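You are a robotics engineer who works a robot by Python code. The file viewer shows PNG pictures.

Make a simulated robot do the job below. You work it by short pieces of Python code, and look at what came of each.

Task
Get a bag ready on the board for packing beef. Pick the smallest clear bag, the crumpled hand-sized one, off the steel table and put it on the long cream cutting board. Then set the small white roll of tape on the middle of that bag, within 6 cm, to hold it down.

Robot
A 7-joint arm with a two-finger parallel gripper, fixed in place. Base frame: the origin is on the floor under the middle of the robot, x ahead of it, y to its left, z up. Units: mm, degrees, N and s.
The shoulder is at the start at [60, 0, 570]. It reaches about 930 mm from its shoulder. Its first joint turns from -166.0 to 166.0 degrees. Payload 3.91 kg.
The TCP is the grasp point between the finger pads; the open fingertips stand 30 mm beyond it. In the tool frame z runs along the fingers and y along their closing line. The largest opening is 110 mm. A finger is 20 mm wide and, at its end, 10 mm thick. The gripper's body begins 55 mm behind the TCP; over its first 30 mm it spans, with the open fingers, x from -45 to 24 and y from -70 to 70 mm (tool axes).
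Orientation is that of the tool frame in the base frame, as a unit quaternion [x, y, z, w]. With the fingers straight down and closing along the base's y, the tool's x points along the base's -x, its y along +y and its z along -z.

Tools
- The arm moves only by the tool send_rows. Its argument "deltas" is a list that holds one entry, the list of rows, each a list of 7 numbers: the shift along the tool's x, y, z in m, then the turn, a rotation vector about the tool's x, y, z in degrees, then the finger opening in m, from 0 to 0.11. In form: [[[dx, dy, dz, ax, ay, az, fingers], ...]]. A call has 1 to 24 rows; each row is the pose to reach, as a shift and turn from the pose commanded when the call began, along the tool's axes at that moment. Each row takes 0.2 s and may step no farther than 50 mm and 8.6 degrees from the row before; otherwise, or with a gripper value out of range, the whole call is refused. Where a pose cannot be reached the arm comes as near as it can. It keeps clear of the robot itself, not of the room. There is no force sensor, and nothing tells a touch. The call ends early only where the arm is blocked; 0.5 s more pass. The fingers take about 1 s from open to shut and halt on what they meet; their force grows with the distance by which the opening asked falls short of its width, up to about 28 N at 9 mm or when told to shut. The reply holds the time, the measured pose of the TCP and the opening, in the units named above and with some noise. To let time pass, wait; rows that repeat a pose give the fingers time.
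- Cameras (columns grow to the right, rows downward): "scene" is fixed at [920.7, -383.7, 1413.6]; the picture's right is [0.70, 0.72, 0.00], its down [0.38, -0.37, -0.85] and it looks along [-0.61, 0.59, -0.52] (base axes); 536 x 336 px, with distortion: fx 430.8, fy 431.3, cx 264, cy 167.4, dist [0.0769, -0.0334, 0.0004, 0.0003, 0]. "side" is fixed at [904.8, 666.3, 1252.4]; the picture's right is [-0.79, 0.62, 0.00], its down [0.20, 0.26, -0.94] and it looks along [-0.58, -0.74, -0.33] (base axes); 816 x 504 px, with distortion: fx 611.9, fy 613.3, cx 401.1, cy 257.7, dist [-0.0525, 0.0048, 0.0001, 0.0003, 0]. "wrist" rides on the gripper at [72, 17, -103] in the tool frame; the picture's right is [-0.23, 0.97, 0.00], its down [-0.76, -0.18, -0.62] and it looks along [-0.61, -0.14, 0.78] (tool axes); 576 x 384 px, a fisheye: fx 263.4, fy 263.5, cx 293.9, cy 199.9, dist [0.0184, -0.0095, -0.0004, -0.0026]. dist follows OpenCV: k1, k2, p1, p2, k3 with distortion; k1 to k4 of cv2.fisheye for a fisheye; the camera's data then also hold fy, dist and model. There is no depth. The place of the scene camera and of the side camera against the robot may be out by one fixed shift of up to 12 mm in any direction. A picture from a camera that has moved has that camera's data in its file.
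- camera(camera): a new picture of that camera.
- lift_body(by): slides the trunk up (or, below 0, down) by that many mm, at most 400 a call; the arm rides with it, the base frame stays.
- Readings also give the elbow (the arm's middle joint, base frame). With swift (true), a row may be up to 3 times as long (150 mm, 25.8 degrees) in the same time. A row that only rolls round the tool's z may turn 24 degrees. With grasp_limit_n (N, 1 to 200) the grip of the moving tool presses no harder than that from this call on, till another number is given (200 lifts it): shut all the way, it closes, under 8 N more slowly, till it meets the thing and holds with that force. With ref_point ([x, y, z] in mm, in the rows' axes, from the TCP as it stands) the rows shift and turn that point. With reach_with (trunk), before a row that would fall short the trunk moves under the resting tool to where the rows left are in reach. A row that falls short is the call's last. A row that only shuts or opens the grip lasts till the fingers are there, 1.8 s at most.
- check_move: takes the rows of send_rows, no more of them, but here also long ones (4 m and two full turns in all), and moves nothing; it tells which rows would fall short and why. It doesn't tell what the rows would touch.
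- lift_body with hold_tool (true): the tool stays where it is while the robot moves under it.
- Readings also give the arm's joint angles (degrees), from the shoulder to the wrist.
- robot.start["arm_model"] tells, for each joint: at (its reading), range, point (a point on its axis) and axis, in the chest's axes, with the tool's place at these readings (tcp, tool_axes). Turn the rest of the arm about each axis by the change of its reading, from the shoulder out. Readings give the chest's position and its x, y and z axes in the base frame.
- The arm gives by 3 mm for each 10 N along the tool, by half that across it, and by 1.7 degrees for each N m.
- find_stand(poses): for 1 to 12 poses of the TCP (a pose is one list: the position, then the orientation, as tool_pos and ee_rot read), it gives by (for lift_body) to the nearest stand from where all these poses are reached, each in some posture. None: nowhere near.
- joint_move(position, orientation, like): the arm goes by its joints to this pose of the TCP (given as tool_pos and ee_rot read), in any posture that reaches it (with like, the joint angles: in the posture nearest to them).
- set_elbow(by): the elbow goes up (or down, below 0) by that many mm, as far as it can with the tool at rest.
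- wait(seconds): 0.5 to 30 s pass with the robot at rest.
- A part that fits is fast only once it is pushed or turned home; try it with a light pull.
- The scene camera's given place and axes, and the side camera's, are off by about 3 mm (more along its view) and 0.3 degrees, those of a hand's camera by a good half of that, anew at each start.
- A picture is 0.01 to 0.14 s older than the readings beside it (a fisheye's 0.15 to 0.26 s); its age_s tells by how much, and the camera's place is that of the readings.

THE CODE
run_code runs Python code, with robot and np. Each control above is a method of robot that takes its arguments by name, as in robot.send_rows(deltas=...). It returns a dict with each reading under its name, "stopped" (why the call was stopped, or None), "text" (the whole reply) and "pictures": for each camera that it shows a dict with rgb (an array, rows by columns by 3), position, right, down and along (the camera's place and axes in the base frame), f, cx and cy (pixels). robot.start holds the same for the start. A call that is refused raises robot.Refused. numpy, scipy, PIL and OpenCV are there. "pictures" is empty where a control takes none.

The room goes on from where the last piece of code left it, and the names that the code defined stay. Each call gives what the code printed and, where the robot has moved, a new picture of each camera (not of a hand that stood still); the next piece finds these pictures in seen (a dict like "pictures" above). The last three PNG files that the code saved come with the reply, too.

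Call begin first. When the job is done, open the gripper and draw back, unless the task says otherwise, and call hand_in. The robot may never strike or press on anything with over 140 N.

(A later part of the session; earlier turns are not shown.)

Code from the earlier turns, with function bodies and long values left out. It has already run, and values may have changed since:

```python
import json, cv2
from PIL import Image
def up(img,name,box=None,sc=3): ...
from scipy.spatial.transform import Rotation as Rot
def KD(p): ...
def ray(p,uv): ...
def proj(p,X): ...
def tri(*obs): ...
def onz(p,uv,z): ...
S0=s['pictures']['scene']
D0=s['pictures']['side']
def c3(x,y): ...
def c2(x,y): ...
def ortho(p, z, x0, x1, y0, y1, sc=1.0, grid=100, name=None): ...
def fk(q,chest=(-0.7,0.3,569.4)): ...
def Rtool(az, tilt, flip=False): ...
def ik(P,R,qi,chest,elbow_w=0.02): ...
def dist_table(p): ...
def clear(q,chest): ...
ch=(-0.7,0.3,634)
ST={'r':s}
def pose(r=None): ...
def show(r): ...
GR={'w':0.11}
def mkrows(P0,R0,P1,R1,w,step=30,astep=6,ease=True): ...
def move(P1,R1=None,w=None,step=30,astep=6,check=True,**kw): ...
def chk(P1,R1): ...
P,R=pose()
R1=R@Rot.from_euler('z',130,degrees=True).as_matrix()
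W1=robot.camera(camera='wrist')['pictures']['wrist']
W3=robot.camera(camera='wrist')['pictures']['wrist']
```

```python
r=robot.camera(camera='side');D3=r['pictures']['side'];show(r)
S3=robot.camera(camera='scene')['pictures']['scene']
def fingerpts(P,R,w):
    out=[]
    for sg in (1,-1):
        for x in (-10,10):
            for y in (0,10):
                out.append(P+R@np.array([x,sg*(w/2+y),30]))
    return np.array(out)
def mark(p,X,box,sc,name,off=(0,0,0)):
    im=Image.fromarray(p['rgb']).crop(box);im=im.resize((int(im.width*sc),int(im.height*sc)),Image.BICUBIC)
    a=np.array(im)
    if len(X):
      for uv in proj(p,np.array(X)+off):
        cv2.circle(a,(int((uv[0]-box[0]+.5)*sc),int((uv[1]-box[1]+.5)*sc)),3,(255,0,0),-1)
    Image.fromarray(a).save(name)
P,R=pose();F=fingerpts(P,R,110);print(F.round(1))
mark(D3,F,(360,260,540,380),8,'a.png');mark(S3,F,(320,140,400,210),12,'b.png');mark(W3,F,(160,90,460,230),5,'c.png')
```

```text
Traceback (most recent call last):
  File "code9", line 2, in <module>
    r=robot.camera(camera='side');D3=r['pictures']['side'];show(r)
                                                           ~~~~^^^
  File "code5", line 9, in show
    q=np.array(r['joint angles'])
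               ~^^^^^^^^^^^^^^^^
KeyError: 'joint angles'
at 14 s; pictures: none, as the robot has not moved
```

```python
show(robot.wait(seconds=0.5))
def cam(n): return robot.camera(camera=n)['pictures'][n]
D3=cam('side');S3=cam('scene')
def fingerpts(P,R,w):
    out=[]
    for sg in (1,-1):
        for x in (-10,10):
            for y in (0,10):
                out.append(P+R@np.array([x,sg*(w/2+y),30]))
    return np.array(out)
def mark(p,X,box,sc,name,off=(0,0,0)):
    im=Image.fromarray(p['rgb']).crop(box);im=im.resize((int(im.width*sc),int(im.height*sc)),Image.BICUBIC)
    a=np.array(im)
    if len(X):
      for uv in proj(p,np.array(X)+off):
        cv2.circle(a,(int((uv[0]-box[0]+.5)*sc),int((uv[1]-box[1]+.5)*sc)),3,(255,0,0),-1)
    Image.fromarray(a).save(name)
P,R=pose();F=fingerpts(P,R,110);print(F.round(1))
mark(D3,F,(360,260,540,380),8,'a.png');mark(S3,F,(320,140,400,210),12,'b.png');mark(W3,F,(160,90,460,230),5,'c.png')
```

```text
t 14.8 pos [514.1, 235.8, 975.4] rot [0.842, 0.475, 0.224, -0.127] open 110.0 q [13.6, 16.4, 50.8, 56.7, 0.0, 85.5, 154.2] elbow [195.3, 0.4, 987.6] chest z 635.9 clear (133, 142) stopped None
[[564.4 212.7 944.3]
 [572.9 207.6 944.3]
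 [573.4 227.6 954.3]
 [581.9 222.4 954.3]
 [470.2 269.6 944.5]
 [461.7 274.8 944.5]
 [479.2 284.4 954.4]
 [470.6 289.6 954.4]]
at 15 s; pictures: scene, wrist, side, a.png, b.png, c.png
```

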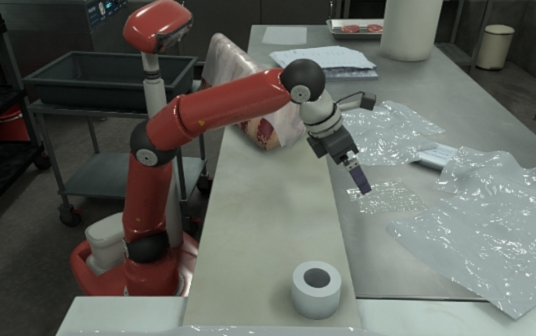

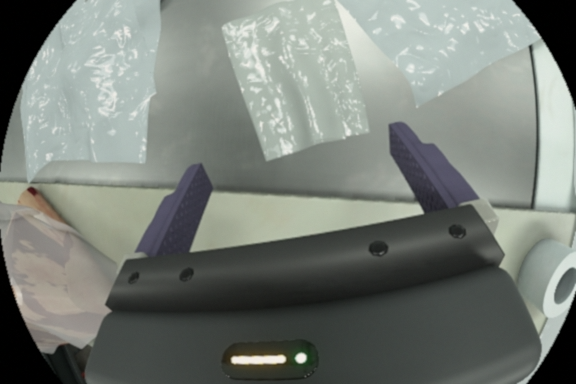

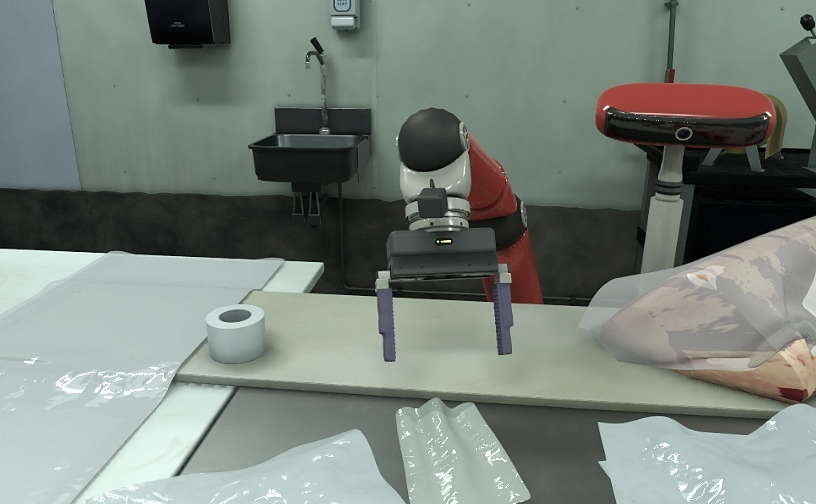

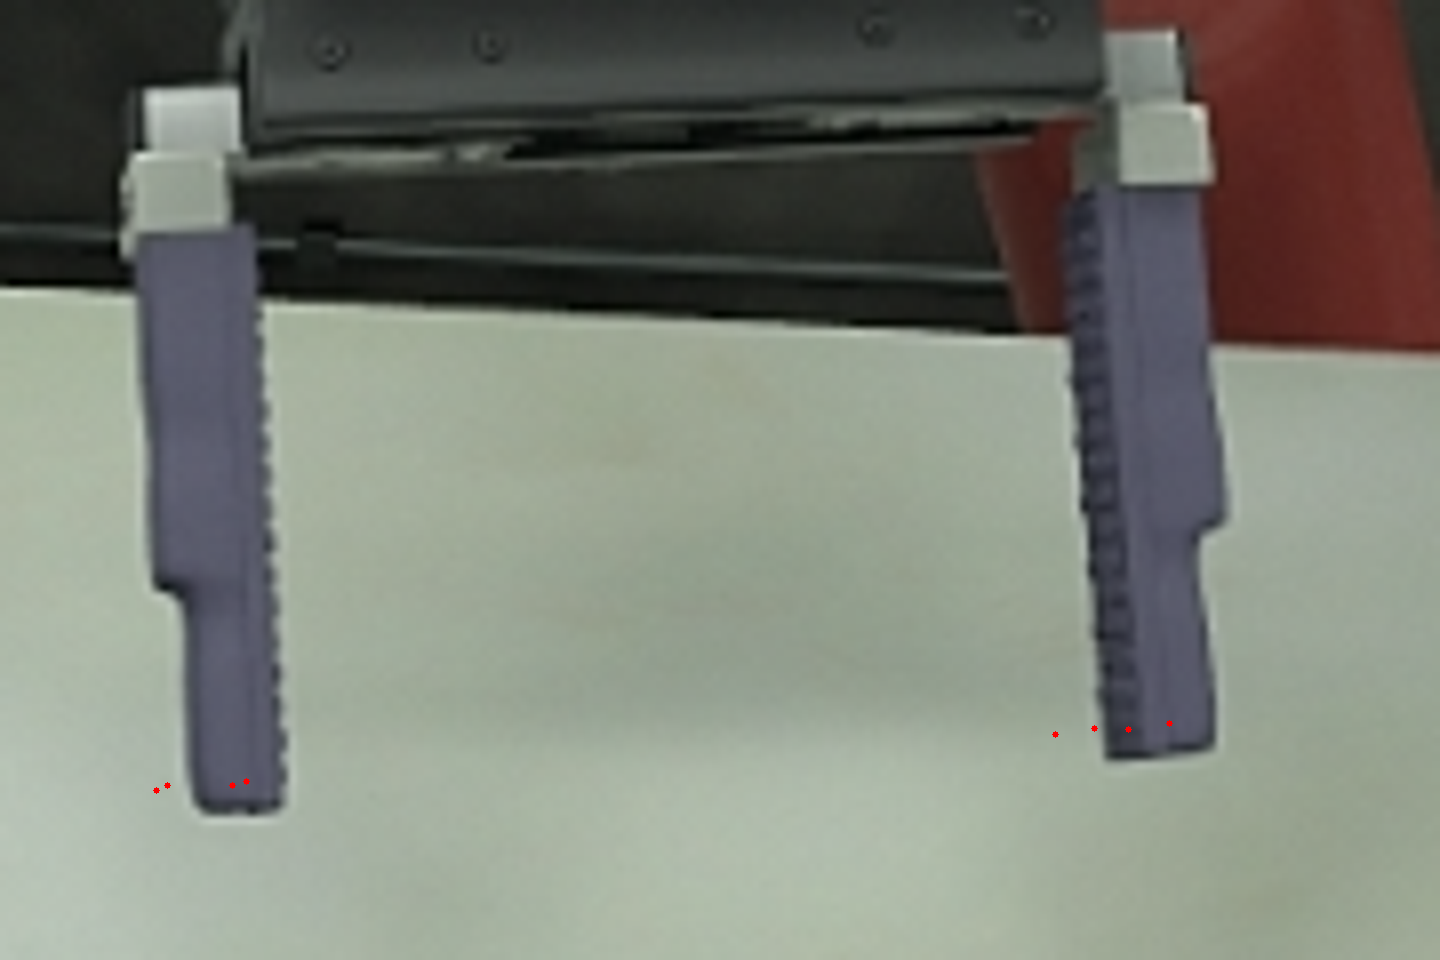

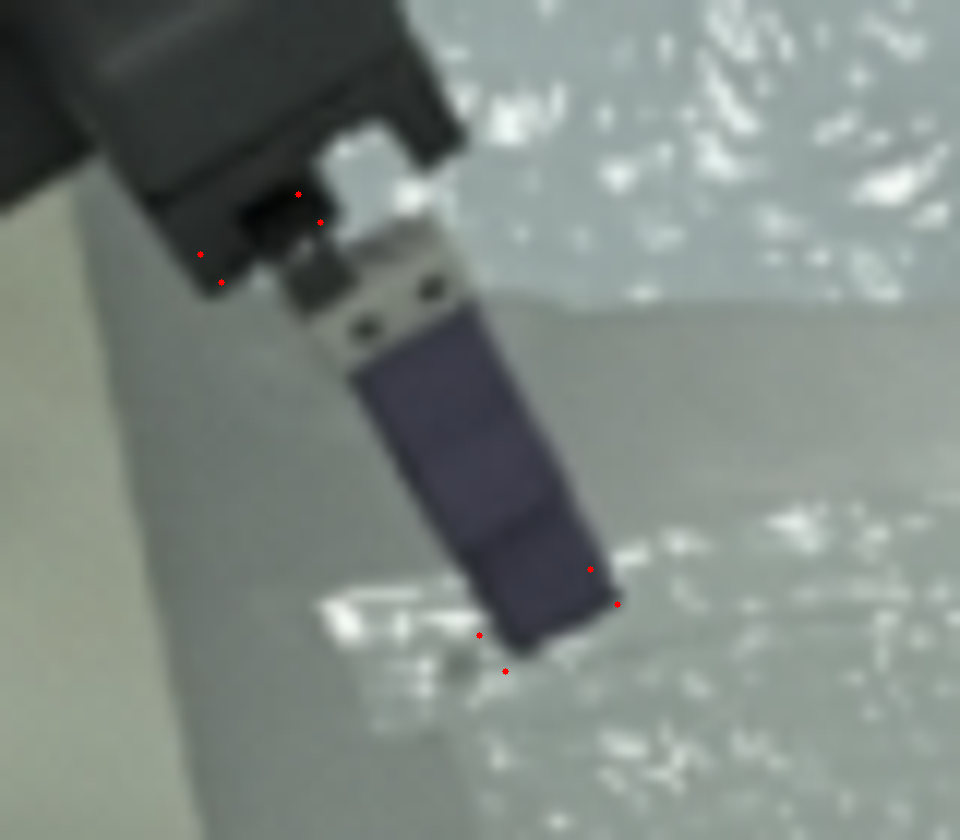

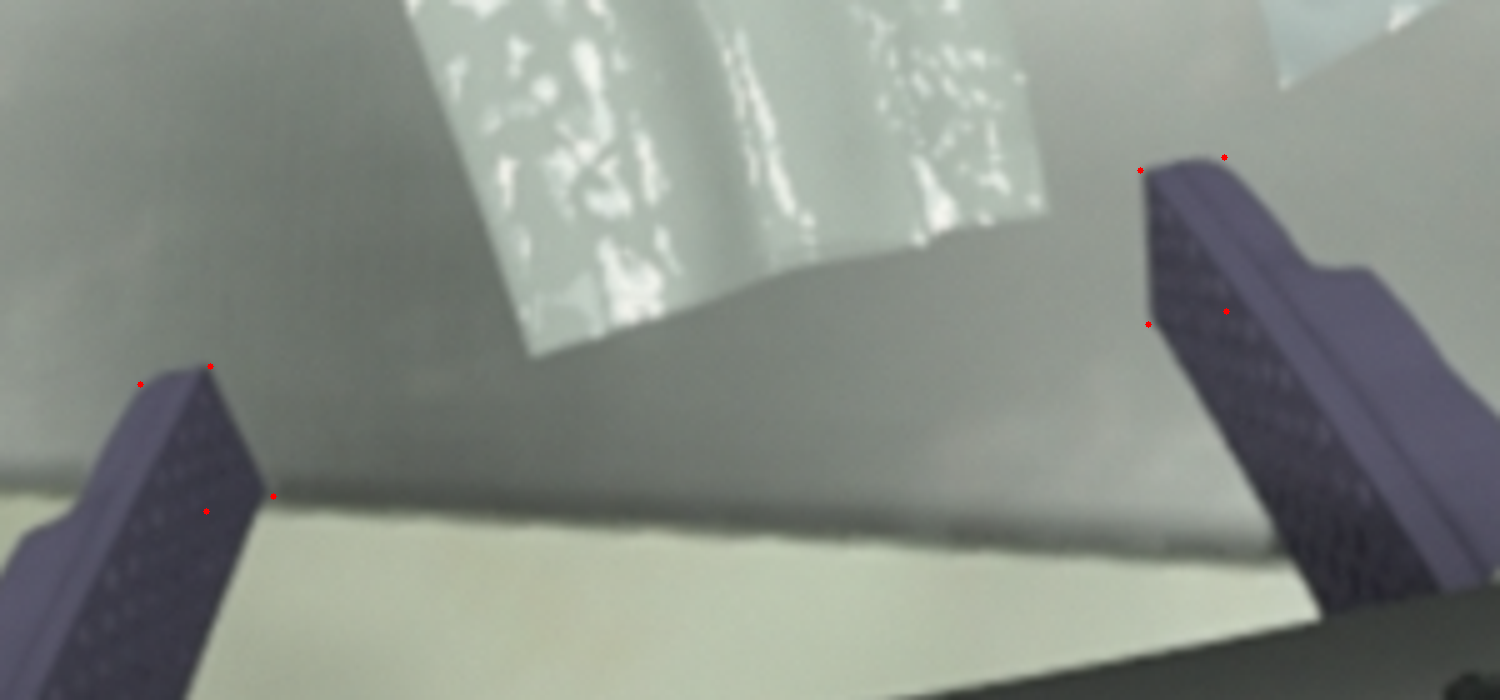

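```python
def fixD(p):
    p=dict(p);p['position']=p['position']-5.5*p['right']-3.2*p['down'];return p
def fixS(p):
    p=dict(p);p['position']=p['position']-1.3*p['right']+1.3*p['down'];return p
Dc=fixD(D0);Sc=fixS(S0)
def cb(x,y,box,sc): return ((x+.5)/sc-.5+box[0],(y+.5)/sc-.5+box[1])
dB=lambda x,y:cb(x,y,(370,380),6)
wB=lambda x,y:cb(x,y,(160,90),5)
wA=lambda x,y:cb(x,y,(0,0),2.5)
sB=lambda x,y:cb(x,y,(330,160),10)
print('c1',tri((Dc,dB(627,140)),(W3,wB(530,358))),tri((Dc,dB(627,140)),(W3,wB(530,358)),(Sc,sB(160,300))))
print('c2',tri((Dc,dB(152,200)),(W3,wB(1048,213))),tri((Dc,dB(152,200)),(W3,wB(1048,213)),(Sc,sB(305,540))))
print('c3',tri((Dc,dB(965,705)),(W3,wA(553,64))),tri((Dc,dB(965,705)),(W3,wA(553,64)),(Sc,sB(715,205))))
print('ridge',tri((Dc,dB(400,103)),(W3,wB(790,268))))
print('valley',tri((Dc,dB(495,170)),(W3,wB(665,315))))
print('valley',tri((Dc,dB(275,172)),(W3,wB(925,245))))
print('bag2 corner',tri((Dc,c2(1198,845)),(W3,wA(363,409))),tri((Dc,c2(1198,845)),(W3,wA(363,409)),(Sc,c3(1008,490))))
print('white corner',tri((Sc,c3(228,890)),(Dc,c2(645,525))))
print('roll top',tri((Sc,c3(950,833)),(Dc,c2(470,631))),tri((Sc,c3(950,833)),(Dc,c2(470,631)),(W1,(521.5,96))))
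ortho(W3,878,430,720,160,450,3.5,grid=50,name='a.png');
ortho(Dc,878,430,720,160,450,3.5,grid=50,name='b.png');
up(W1['rgb'],'c.png',(440,0,576,160),7)
```

```text
c1 (array([497.7, 266.2, 893.7]), [0.2, 0.2]) (array([497.4, 265.7, 892.2]), [1.2, 0.6, 1.2])
c2 (array([574.2, 227.8, 892.6]), [0.5, 0.5]) (array([570.6, 224.2, 889.5]), [1.1, 5.3, 5.6])
c3 (array([551.9, 392.8, 882.9]), [0.4, 0.4]) (array([552.6, 393.3, 883.1]), [0.4, 1.1, 1.2])
ridge (array([536.8, 248.2, 907.8]), [0.8, 0.8])
valley (array([518.7, 256. , 891. ]), [0.8, 0.8])
valley (array([555.3, 237.3, 895.7]), [0.2, 0.2])
bag2 corner (array([400.5, 357.4, 876. ]), [0.5, 0.5]) (array([401.1, 357.6, 876.3]), [0.6, 0.7, 0.5])
white corner (array([ 365.9, -262.5,  875.5]), [0.2, 0.2])
roll top (array([643.4,  -9.3, 938.2]), [0.3, 0.3]) (array([643.2,  -9.8, 938.1]), [0.7, 0.2, 0.6])
at 15 s; pictures: a.png, b.png, c.png
```

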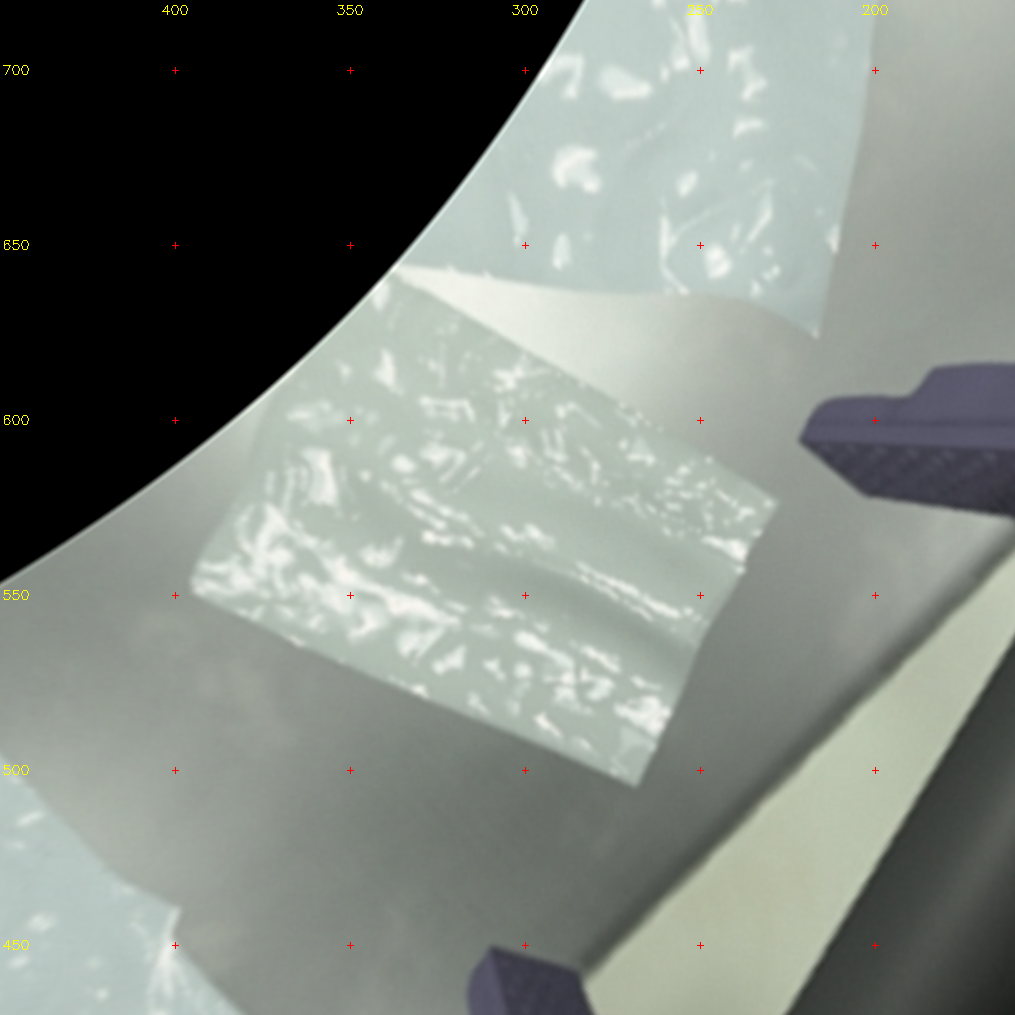

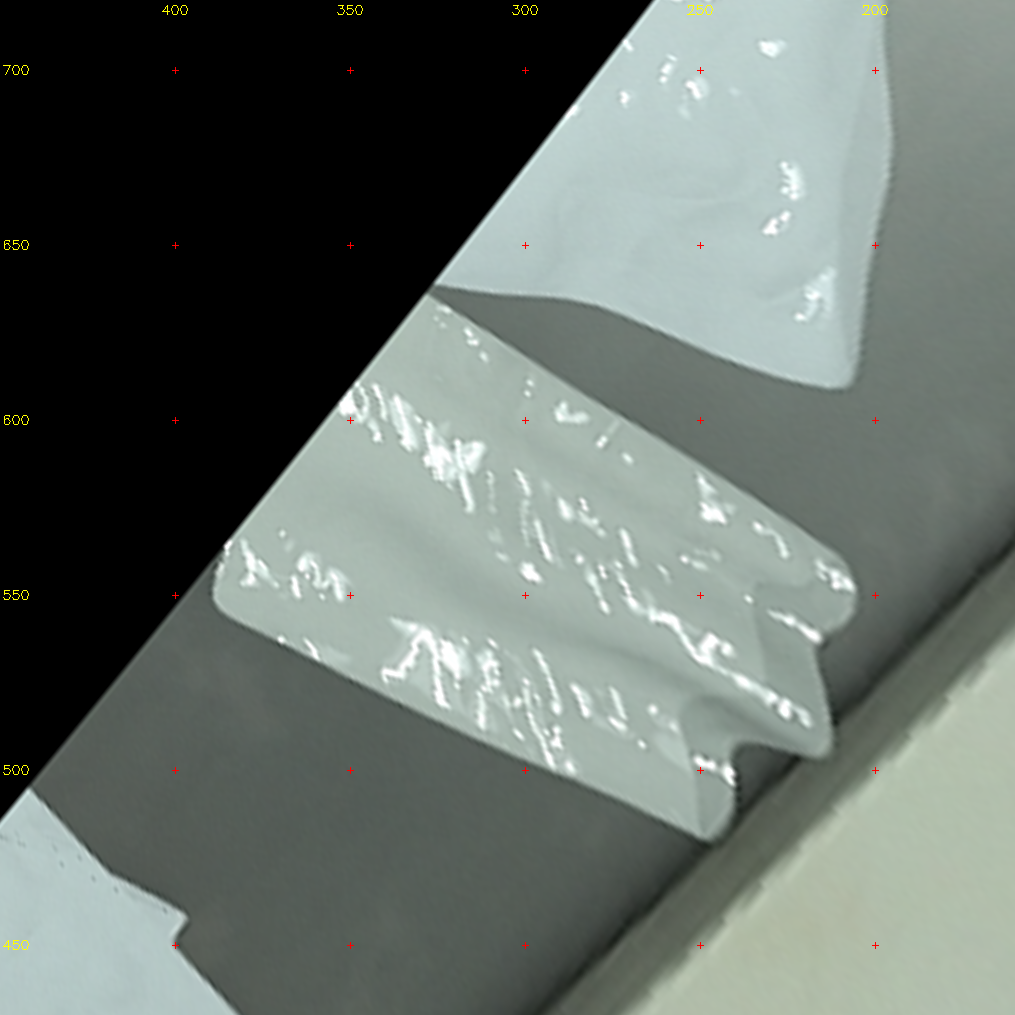

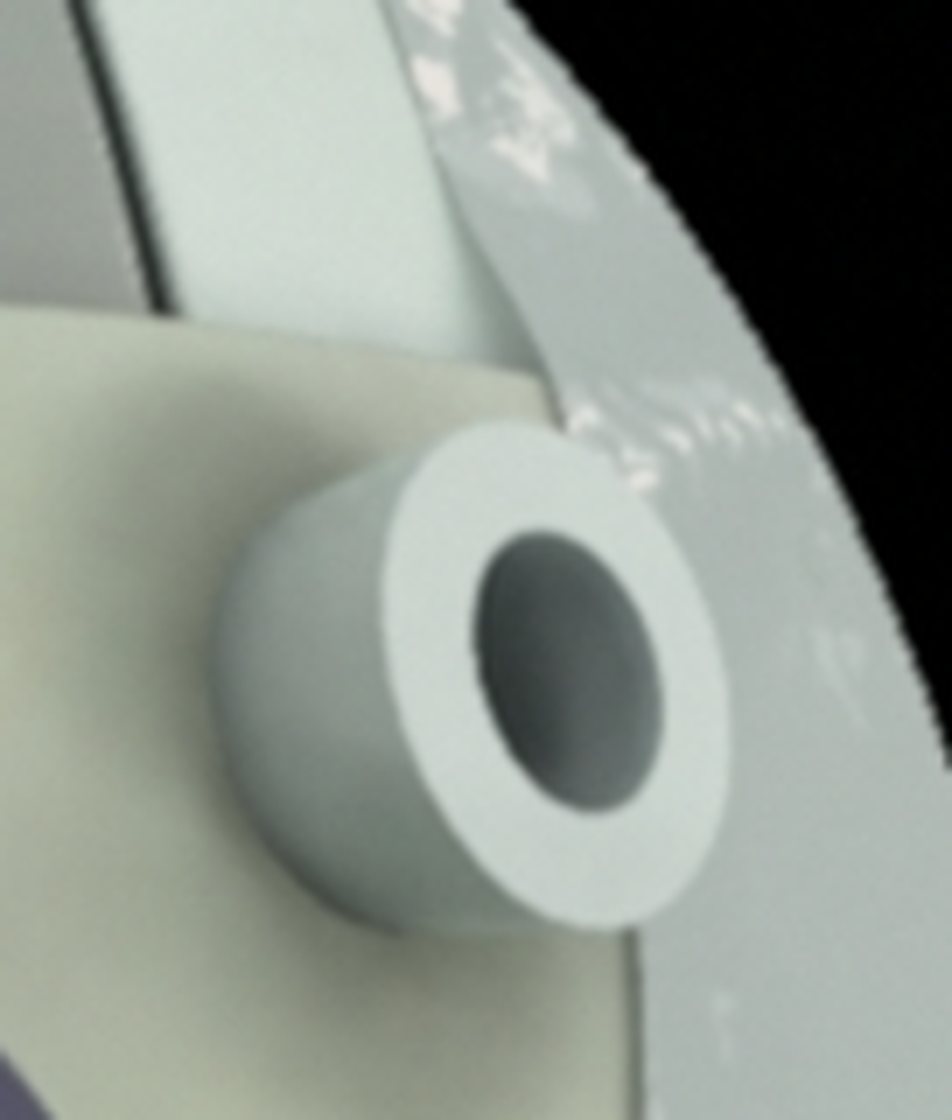

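```python
Rg=Rtool(63,21,True)
def tcp_for(corner,R): return np.array(corner,float)-R@np.array([-10,0,30.])
Pg=tcp_for([547,269,882],Rg);print(Pg)
chk(Pg,Rg)
q,e=ik(Pg,Rg,np.array(ST['r']['joint angles']),ch);print(q,e,clear(q,ch))
move(tcp_for([547,269,918],Rg),Rg,w=0.046,step=8,astep=2)
show(robot.wait(seconds=0.5))
W4=cam('wrist');D4=fixD(cam('side'))
up(W4['rgb'],'a.png',(140,0,440,260),4);up(D4['rgb'],'b.png',(360,330,560,504),6)
```

```text
[546.35749711 267.73901708 913.59109229]
every row is in reach
[-13.58174407  23.20167075  18.89022787  50.14962369   3.92481961
  90.06406291 147.51173477] 0.0003327263171817815 (75, 89)
t 16.7 pos [547.5, 268.0, 947.2] rot [0.837, 0.515, 0.157, -0.095] open 45.8 q [-4.7, 29.7, 46.5, 38.4, -14.3, 98.7, 155.2] elbow [263.8, 47.1, 947.5] chest z 635.9 clear (52, 66) stopped None
t 17.2 pos [547.4, 268.0, 947.3] rot [0.837, 0.515, 0.157, -0.095] open 45.8 q [-4.6, 29.7, 46.6, 38.5, -14.2, 98.7, 155.2] elbow [264.1, 44.2, 951.0] chest z 635.9 clear (52, 66) stopped None
at 17 s; pictures: scene, wrist, side, a.png, b.png
```

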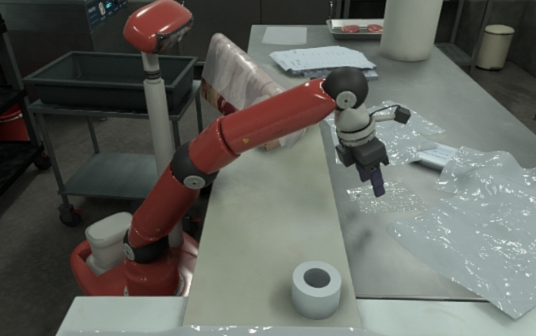

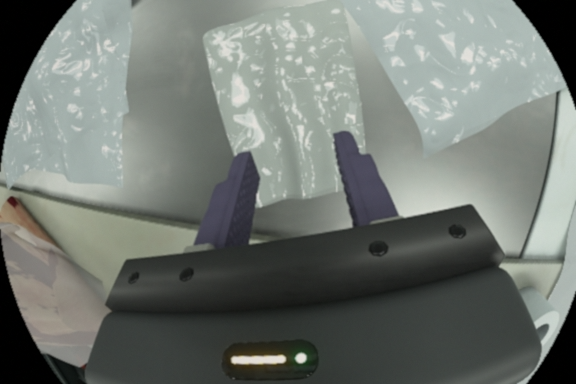

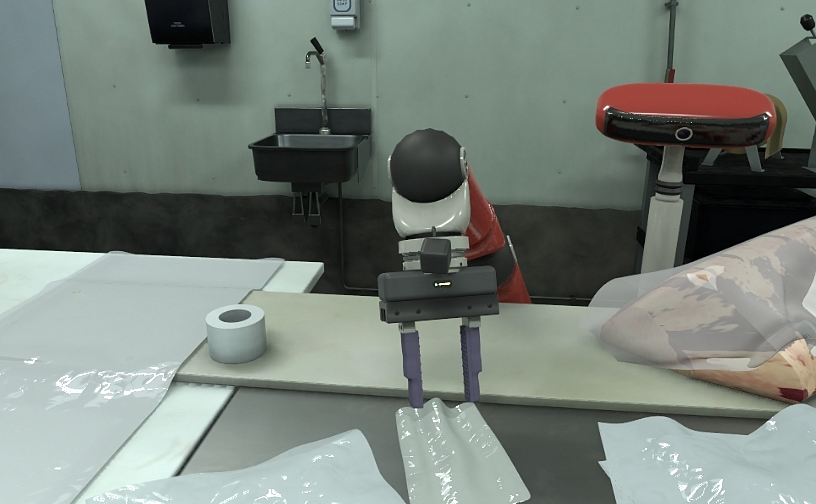

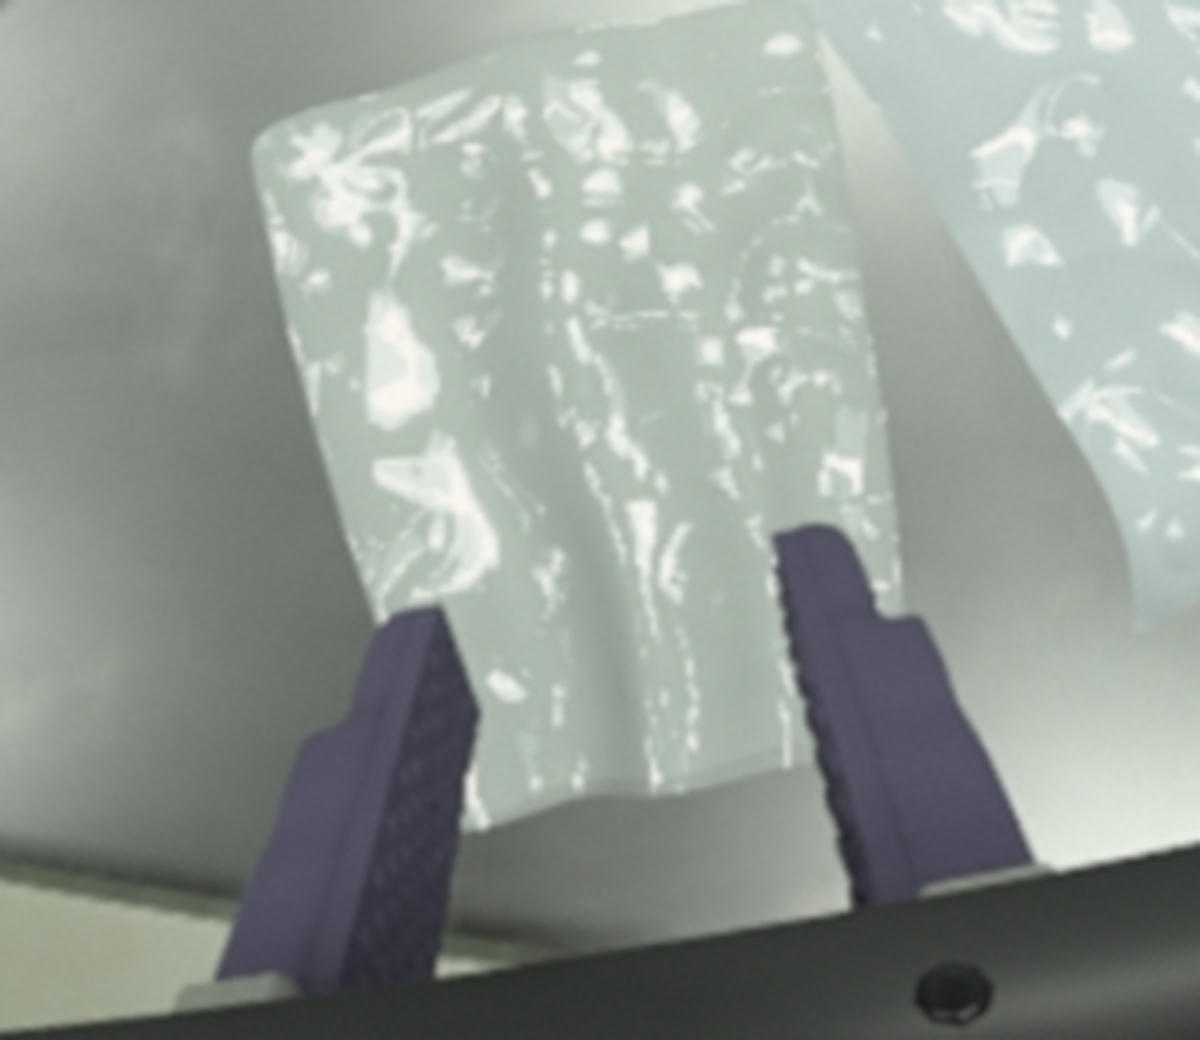

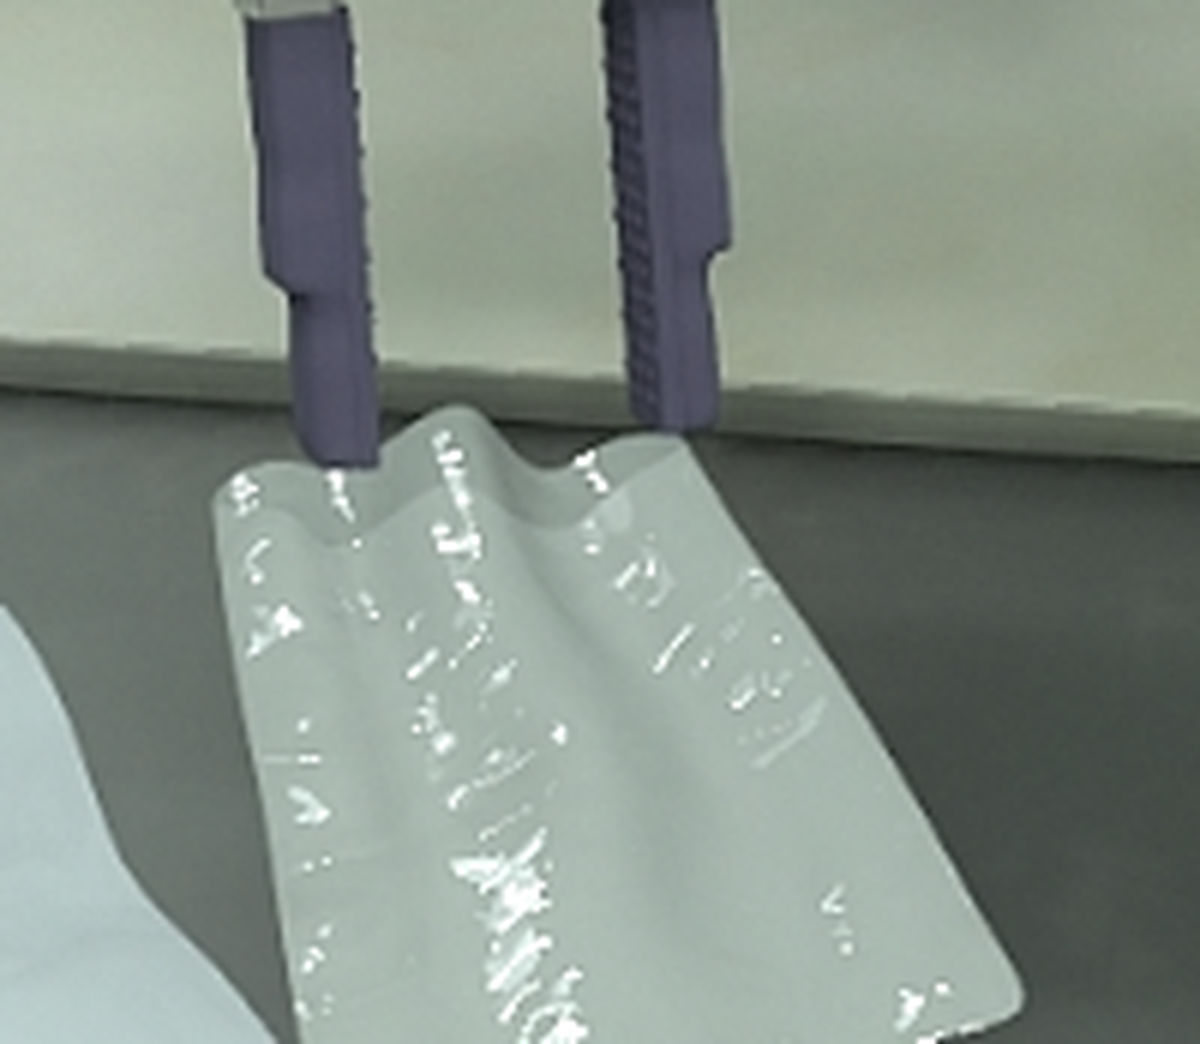

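```python
S4=cam('scene')
Rg=Rtool(63,29,True)
move(tcp_for([547,269,917],Rg),Rg,step=8,astep=1.5)
show(robot.wait(seconds=0.5))
S5=cam('scene');D5=cam('side');W5=cam('wrist')
up(S4['rgb'],'a.png',(100,100,300,300),5)
def diff(a,b): 
    a=cv2.GaussianBlur(a.astype(float),(0,0),0.7);b=cv2.GaussianBlur(b.astype(float),(0,0),0.7)
    return np.clip(128+3*(a-b),0,255).astype(np.uint8)
up(diff(S5['rgb'],S0['rgb']),'b.png',None,2.5);up(diff(D5['rgb'],D0['rgb']),'c.png',None,1.6)
```

```text
t 18.8 pos [542.1, 264.2, 949.2] rot [0.827, 0.505, 0.211, -0.13] open 45.8 q [5.7, 23.6, 49.7, 51.3, -5.8, 86.1, 153.5] elbow [235.1, 9.6, 966.9] chest z 635.9 clear (96, 105) stopped None
t 19.3 pos [542.1, 264.0, 949.2] rot [0.827, 0.505, 0.21, -0.129] open 45.8 q [5.7, 23.6, 49.7, 51.2, -5.8, 86.2, 153.5] elbow [235.1, 9.6, 966.9] chest z 635.9 clear (96, 105) stopped None
at 19 s; pictures: scene, wrist, side, a.png, b.png, c.png
```

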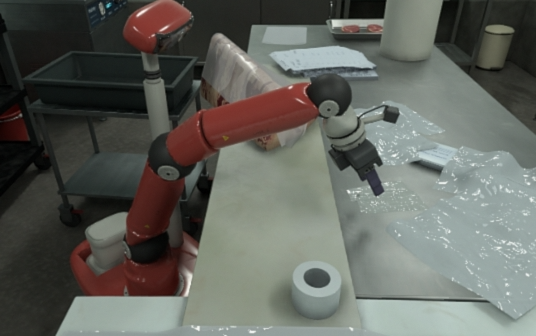

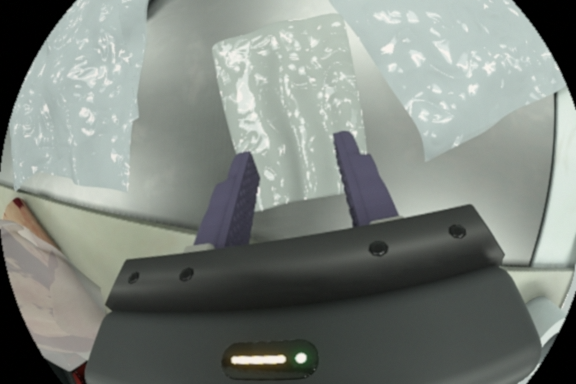

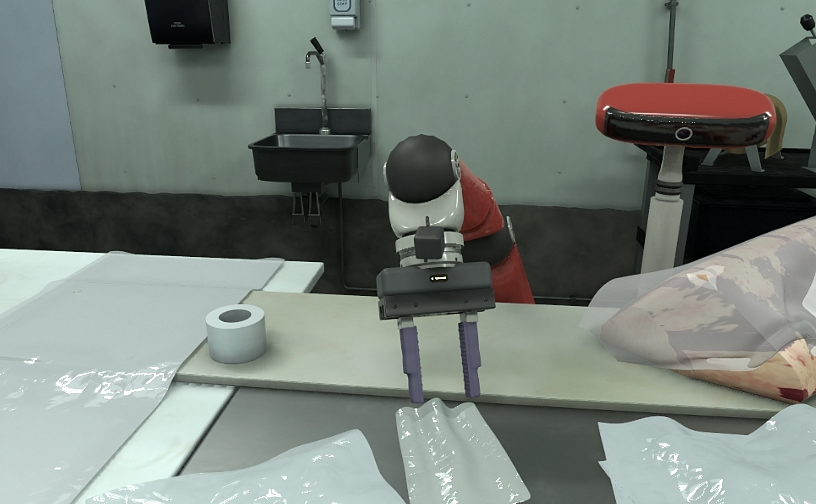

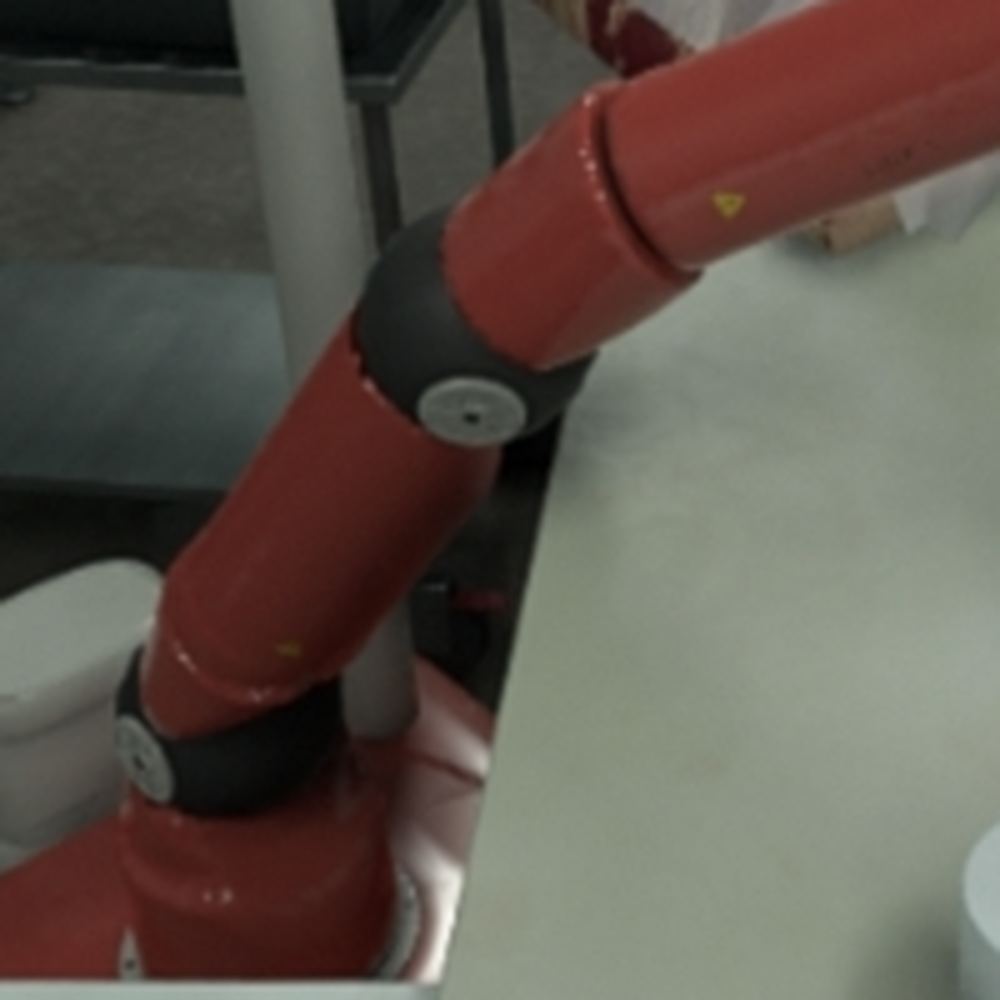

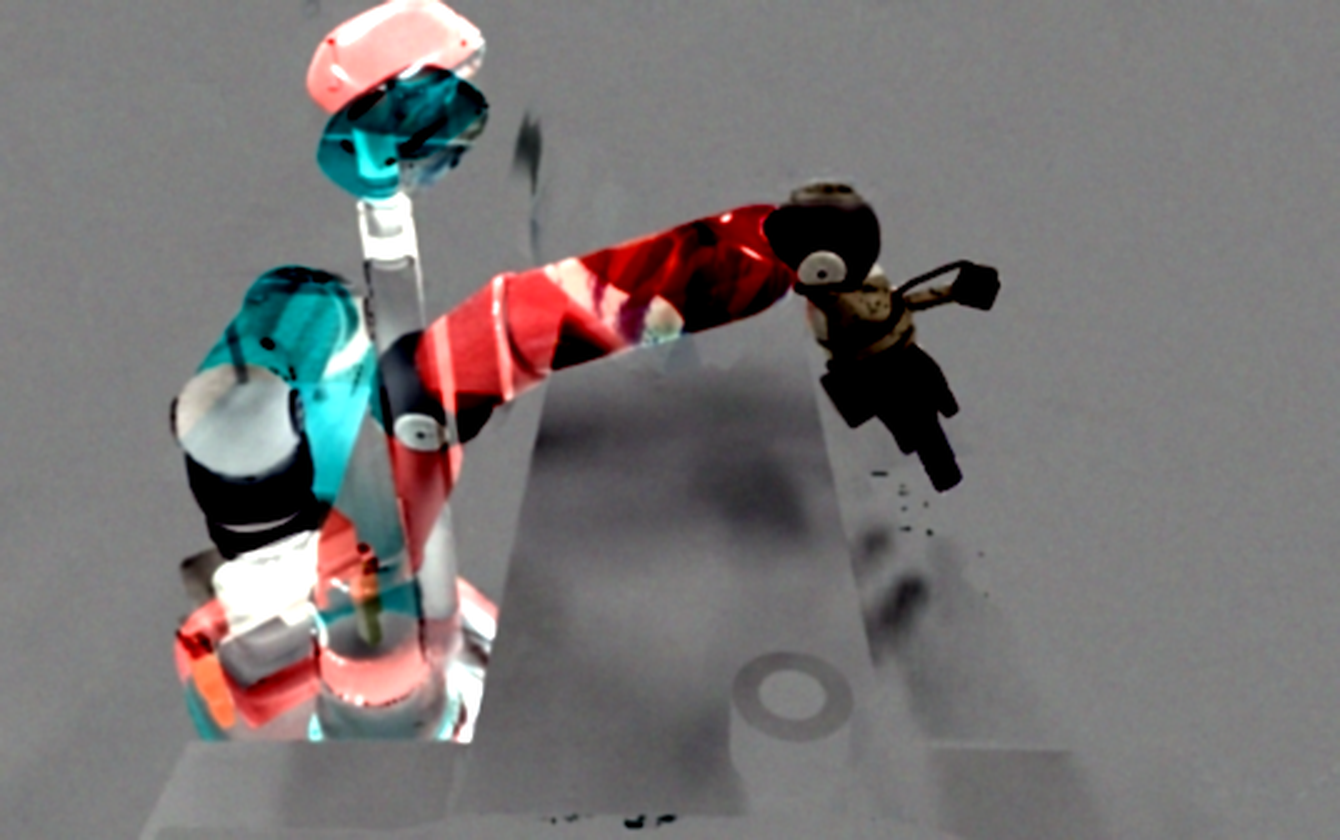

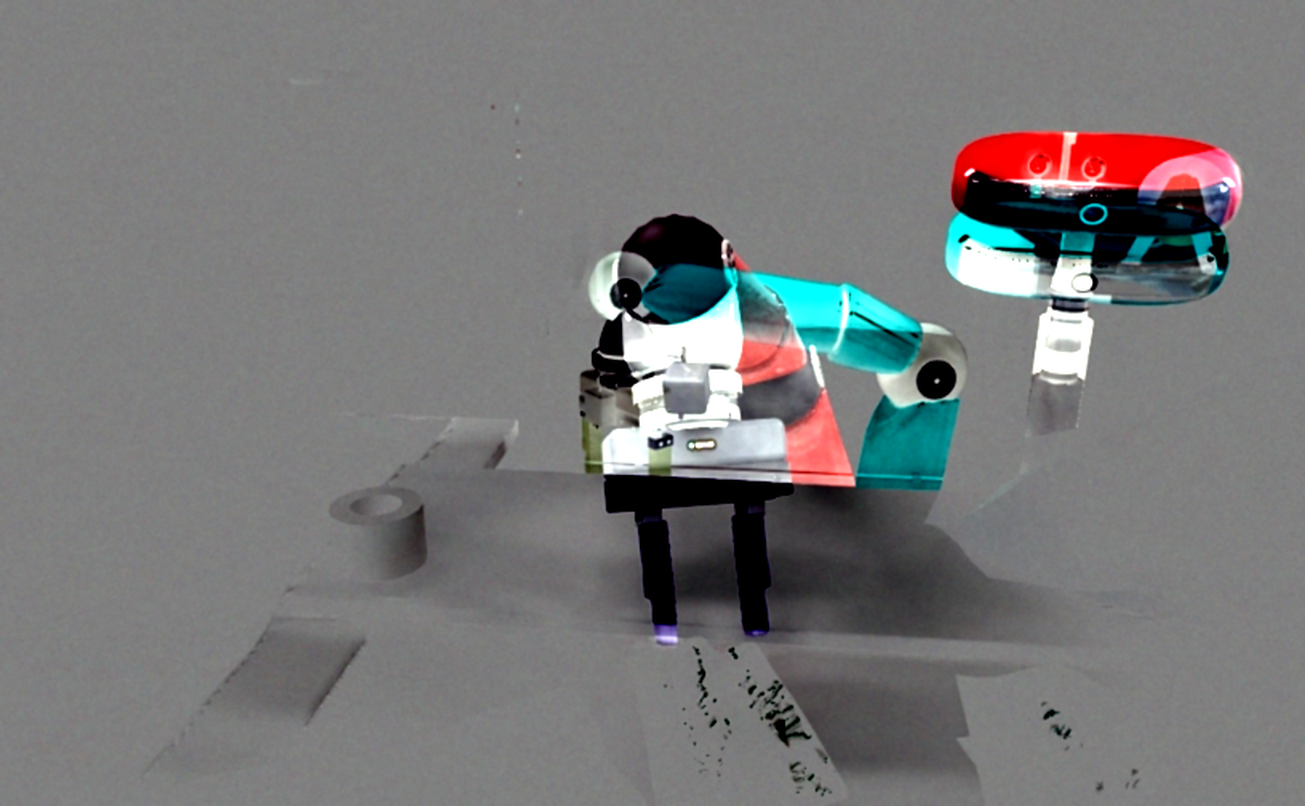

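```python
Rg=Rtool(63,27,True)
move(tcp_for([547,269,886],Rg),Rg,step=4,astep=1)
show(robot.wait(seconds=0.5))
def look(db=(340,320,560,504),wb=(140,0,440,260),sb=(300,130,460,250)):
    W=cam('wrist');D=fixD(cam('side'));S=fixS(cam('scene'))
    up(W['rgb'],'a.png',wb,3.5);up(D['rgb'],'b.png',db,5);up(S['rgb'],'c.png',sb,6)
    return W,D,S
def low():
    P,R=pose();return (P+R@np.array([-10,0,30.])).round(1)
L=look();print(low())
```

```text
t 21.2 pos [546.1, 265.3, 917.9] rot [0.829, 0.507, 0.202, -0.123] open 45.8 q [8.0, 22.2, 49.3, 58.8, -4.5, 81.3, 152.2] elbow [226.8, 8.4, 971.1] chest z 636.0 clear (105, 110) stopped None
t 21.8 pos [546.2, 265.3, 918.0] rot [0.829, 0.507, 0.202, -0.123] open 45.8 q [8.0, 22.2, 49.3, 58.7, -4.5, 81.3, 152.2] elbow [226.8, 8.4, 971.1] chest z 635.9 clear (105, 110) stopped None
[548.5 269.7 886.8]
at 22 s; pictures: scene, wrist, side, a.png, b.png, c.png
```

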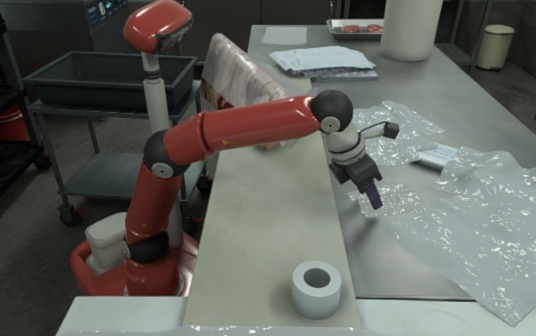

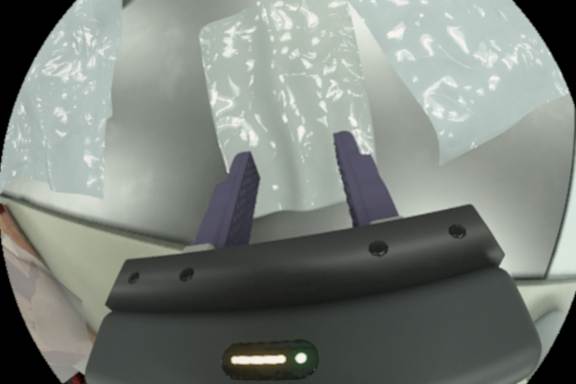

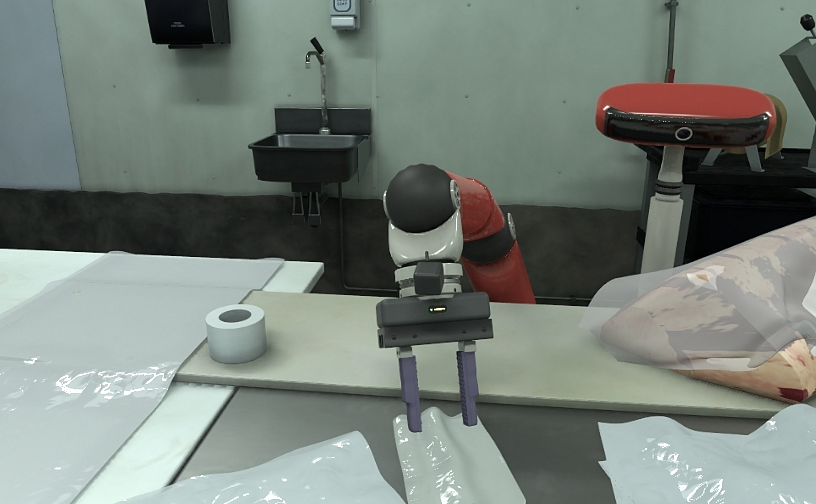

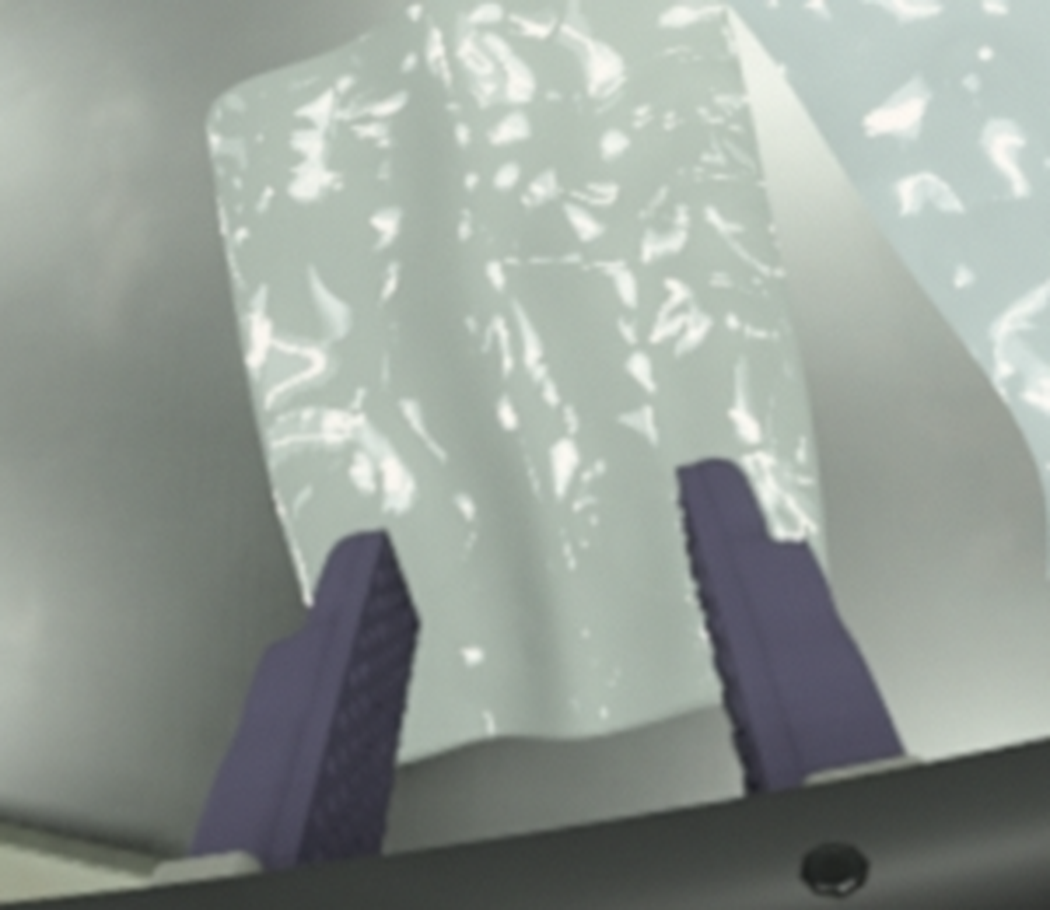

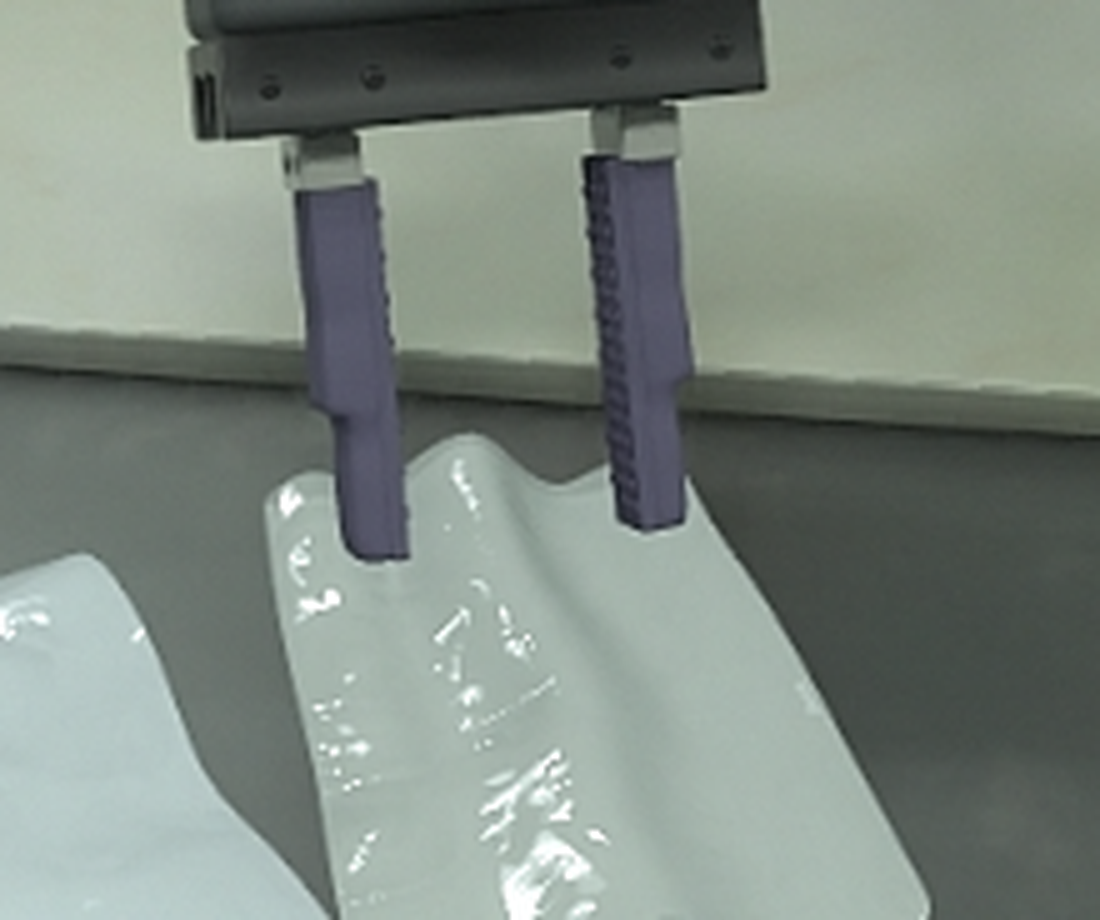

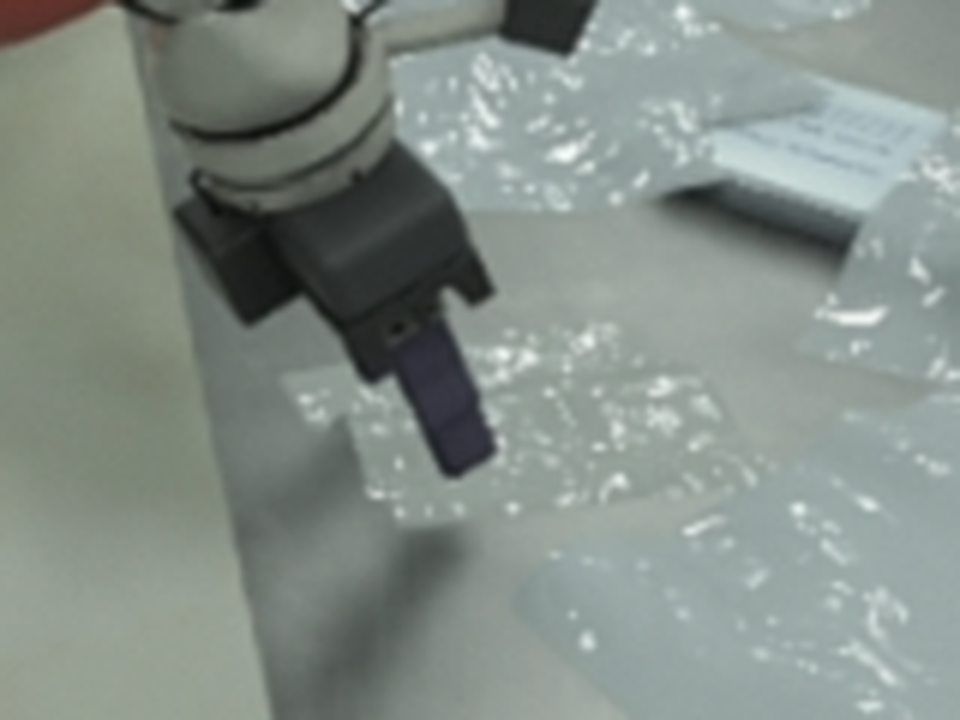

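```python
move(tcp_for([548,269.5,880],Rg),Rg,step=2,astep=1)
print(low())
def grip(w,n=1,**kw):
    w0=GR['w'];GR['w']=w
    rows=[[0,0,0,0,0,0,float(w0+(w-w0)*k/n)] for k in range(1,n+1)]+[[0,0,0,0,0,0,w]]*2
    r=robot.send_rows(deltas=[rows],**kw);show(r);return r
grip(0.0,n=8)
L=look();print(low())
```

```text
t 22.9 pos [545.6, 264.5, 909.9] rot [0.827, 0.51, 0.2, -0.124] open 45.8 q [9.7, 22.8, 52.1, 60.0, -5.7, 80.5, 152.5] elbow [229.7, -1.0, 970.5] chest z 635.3 clear (106, 108) stopped None
[547.7 268.8 878.6]
t 31.4 pos [545.7, 264.0, 910.1] rot [0.828, 0.51, 0.197, -0.124] open 2.1 q [9.4, 23.0, 51.9, 59.5, -5.9, 81.1, 152.6] elbow [232.3, 2.0, 971.4] chest z 635.3 clear (105, 107) stopped None
[547.7 268.2 878.8]
at 31 s; pictures: scene, wrist, side, a.png, b.png, c.png
```

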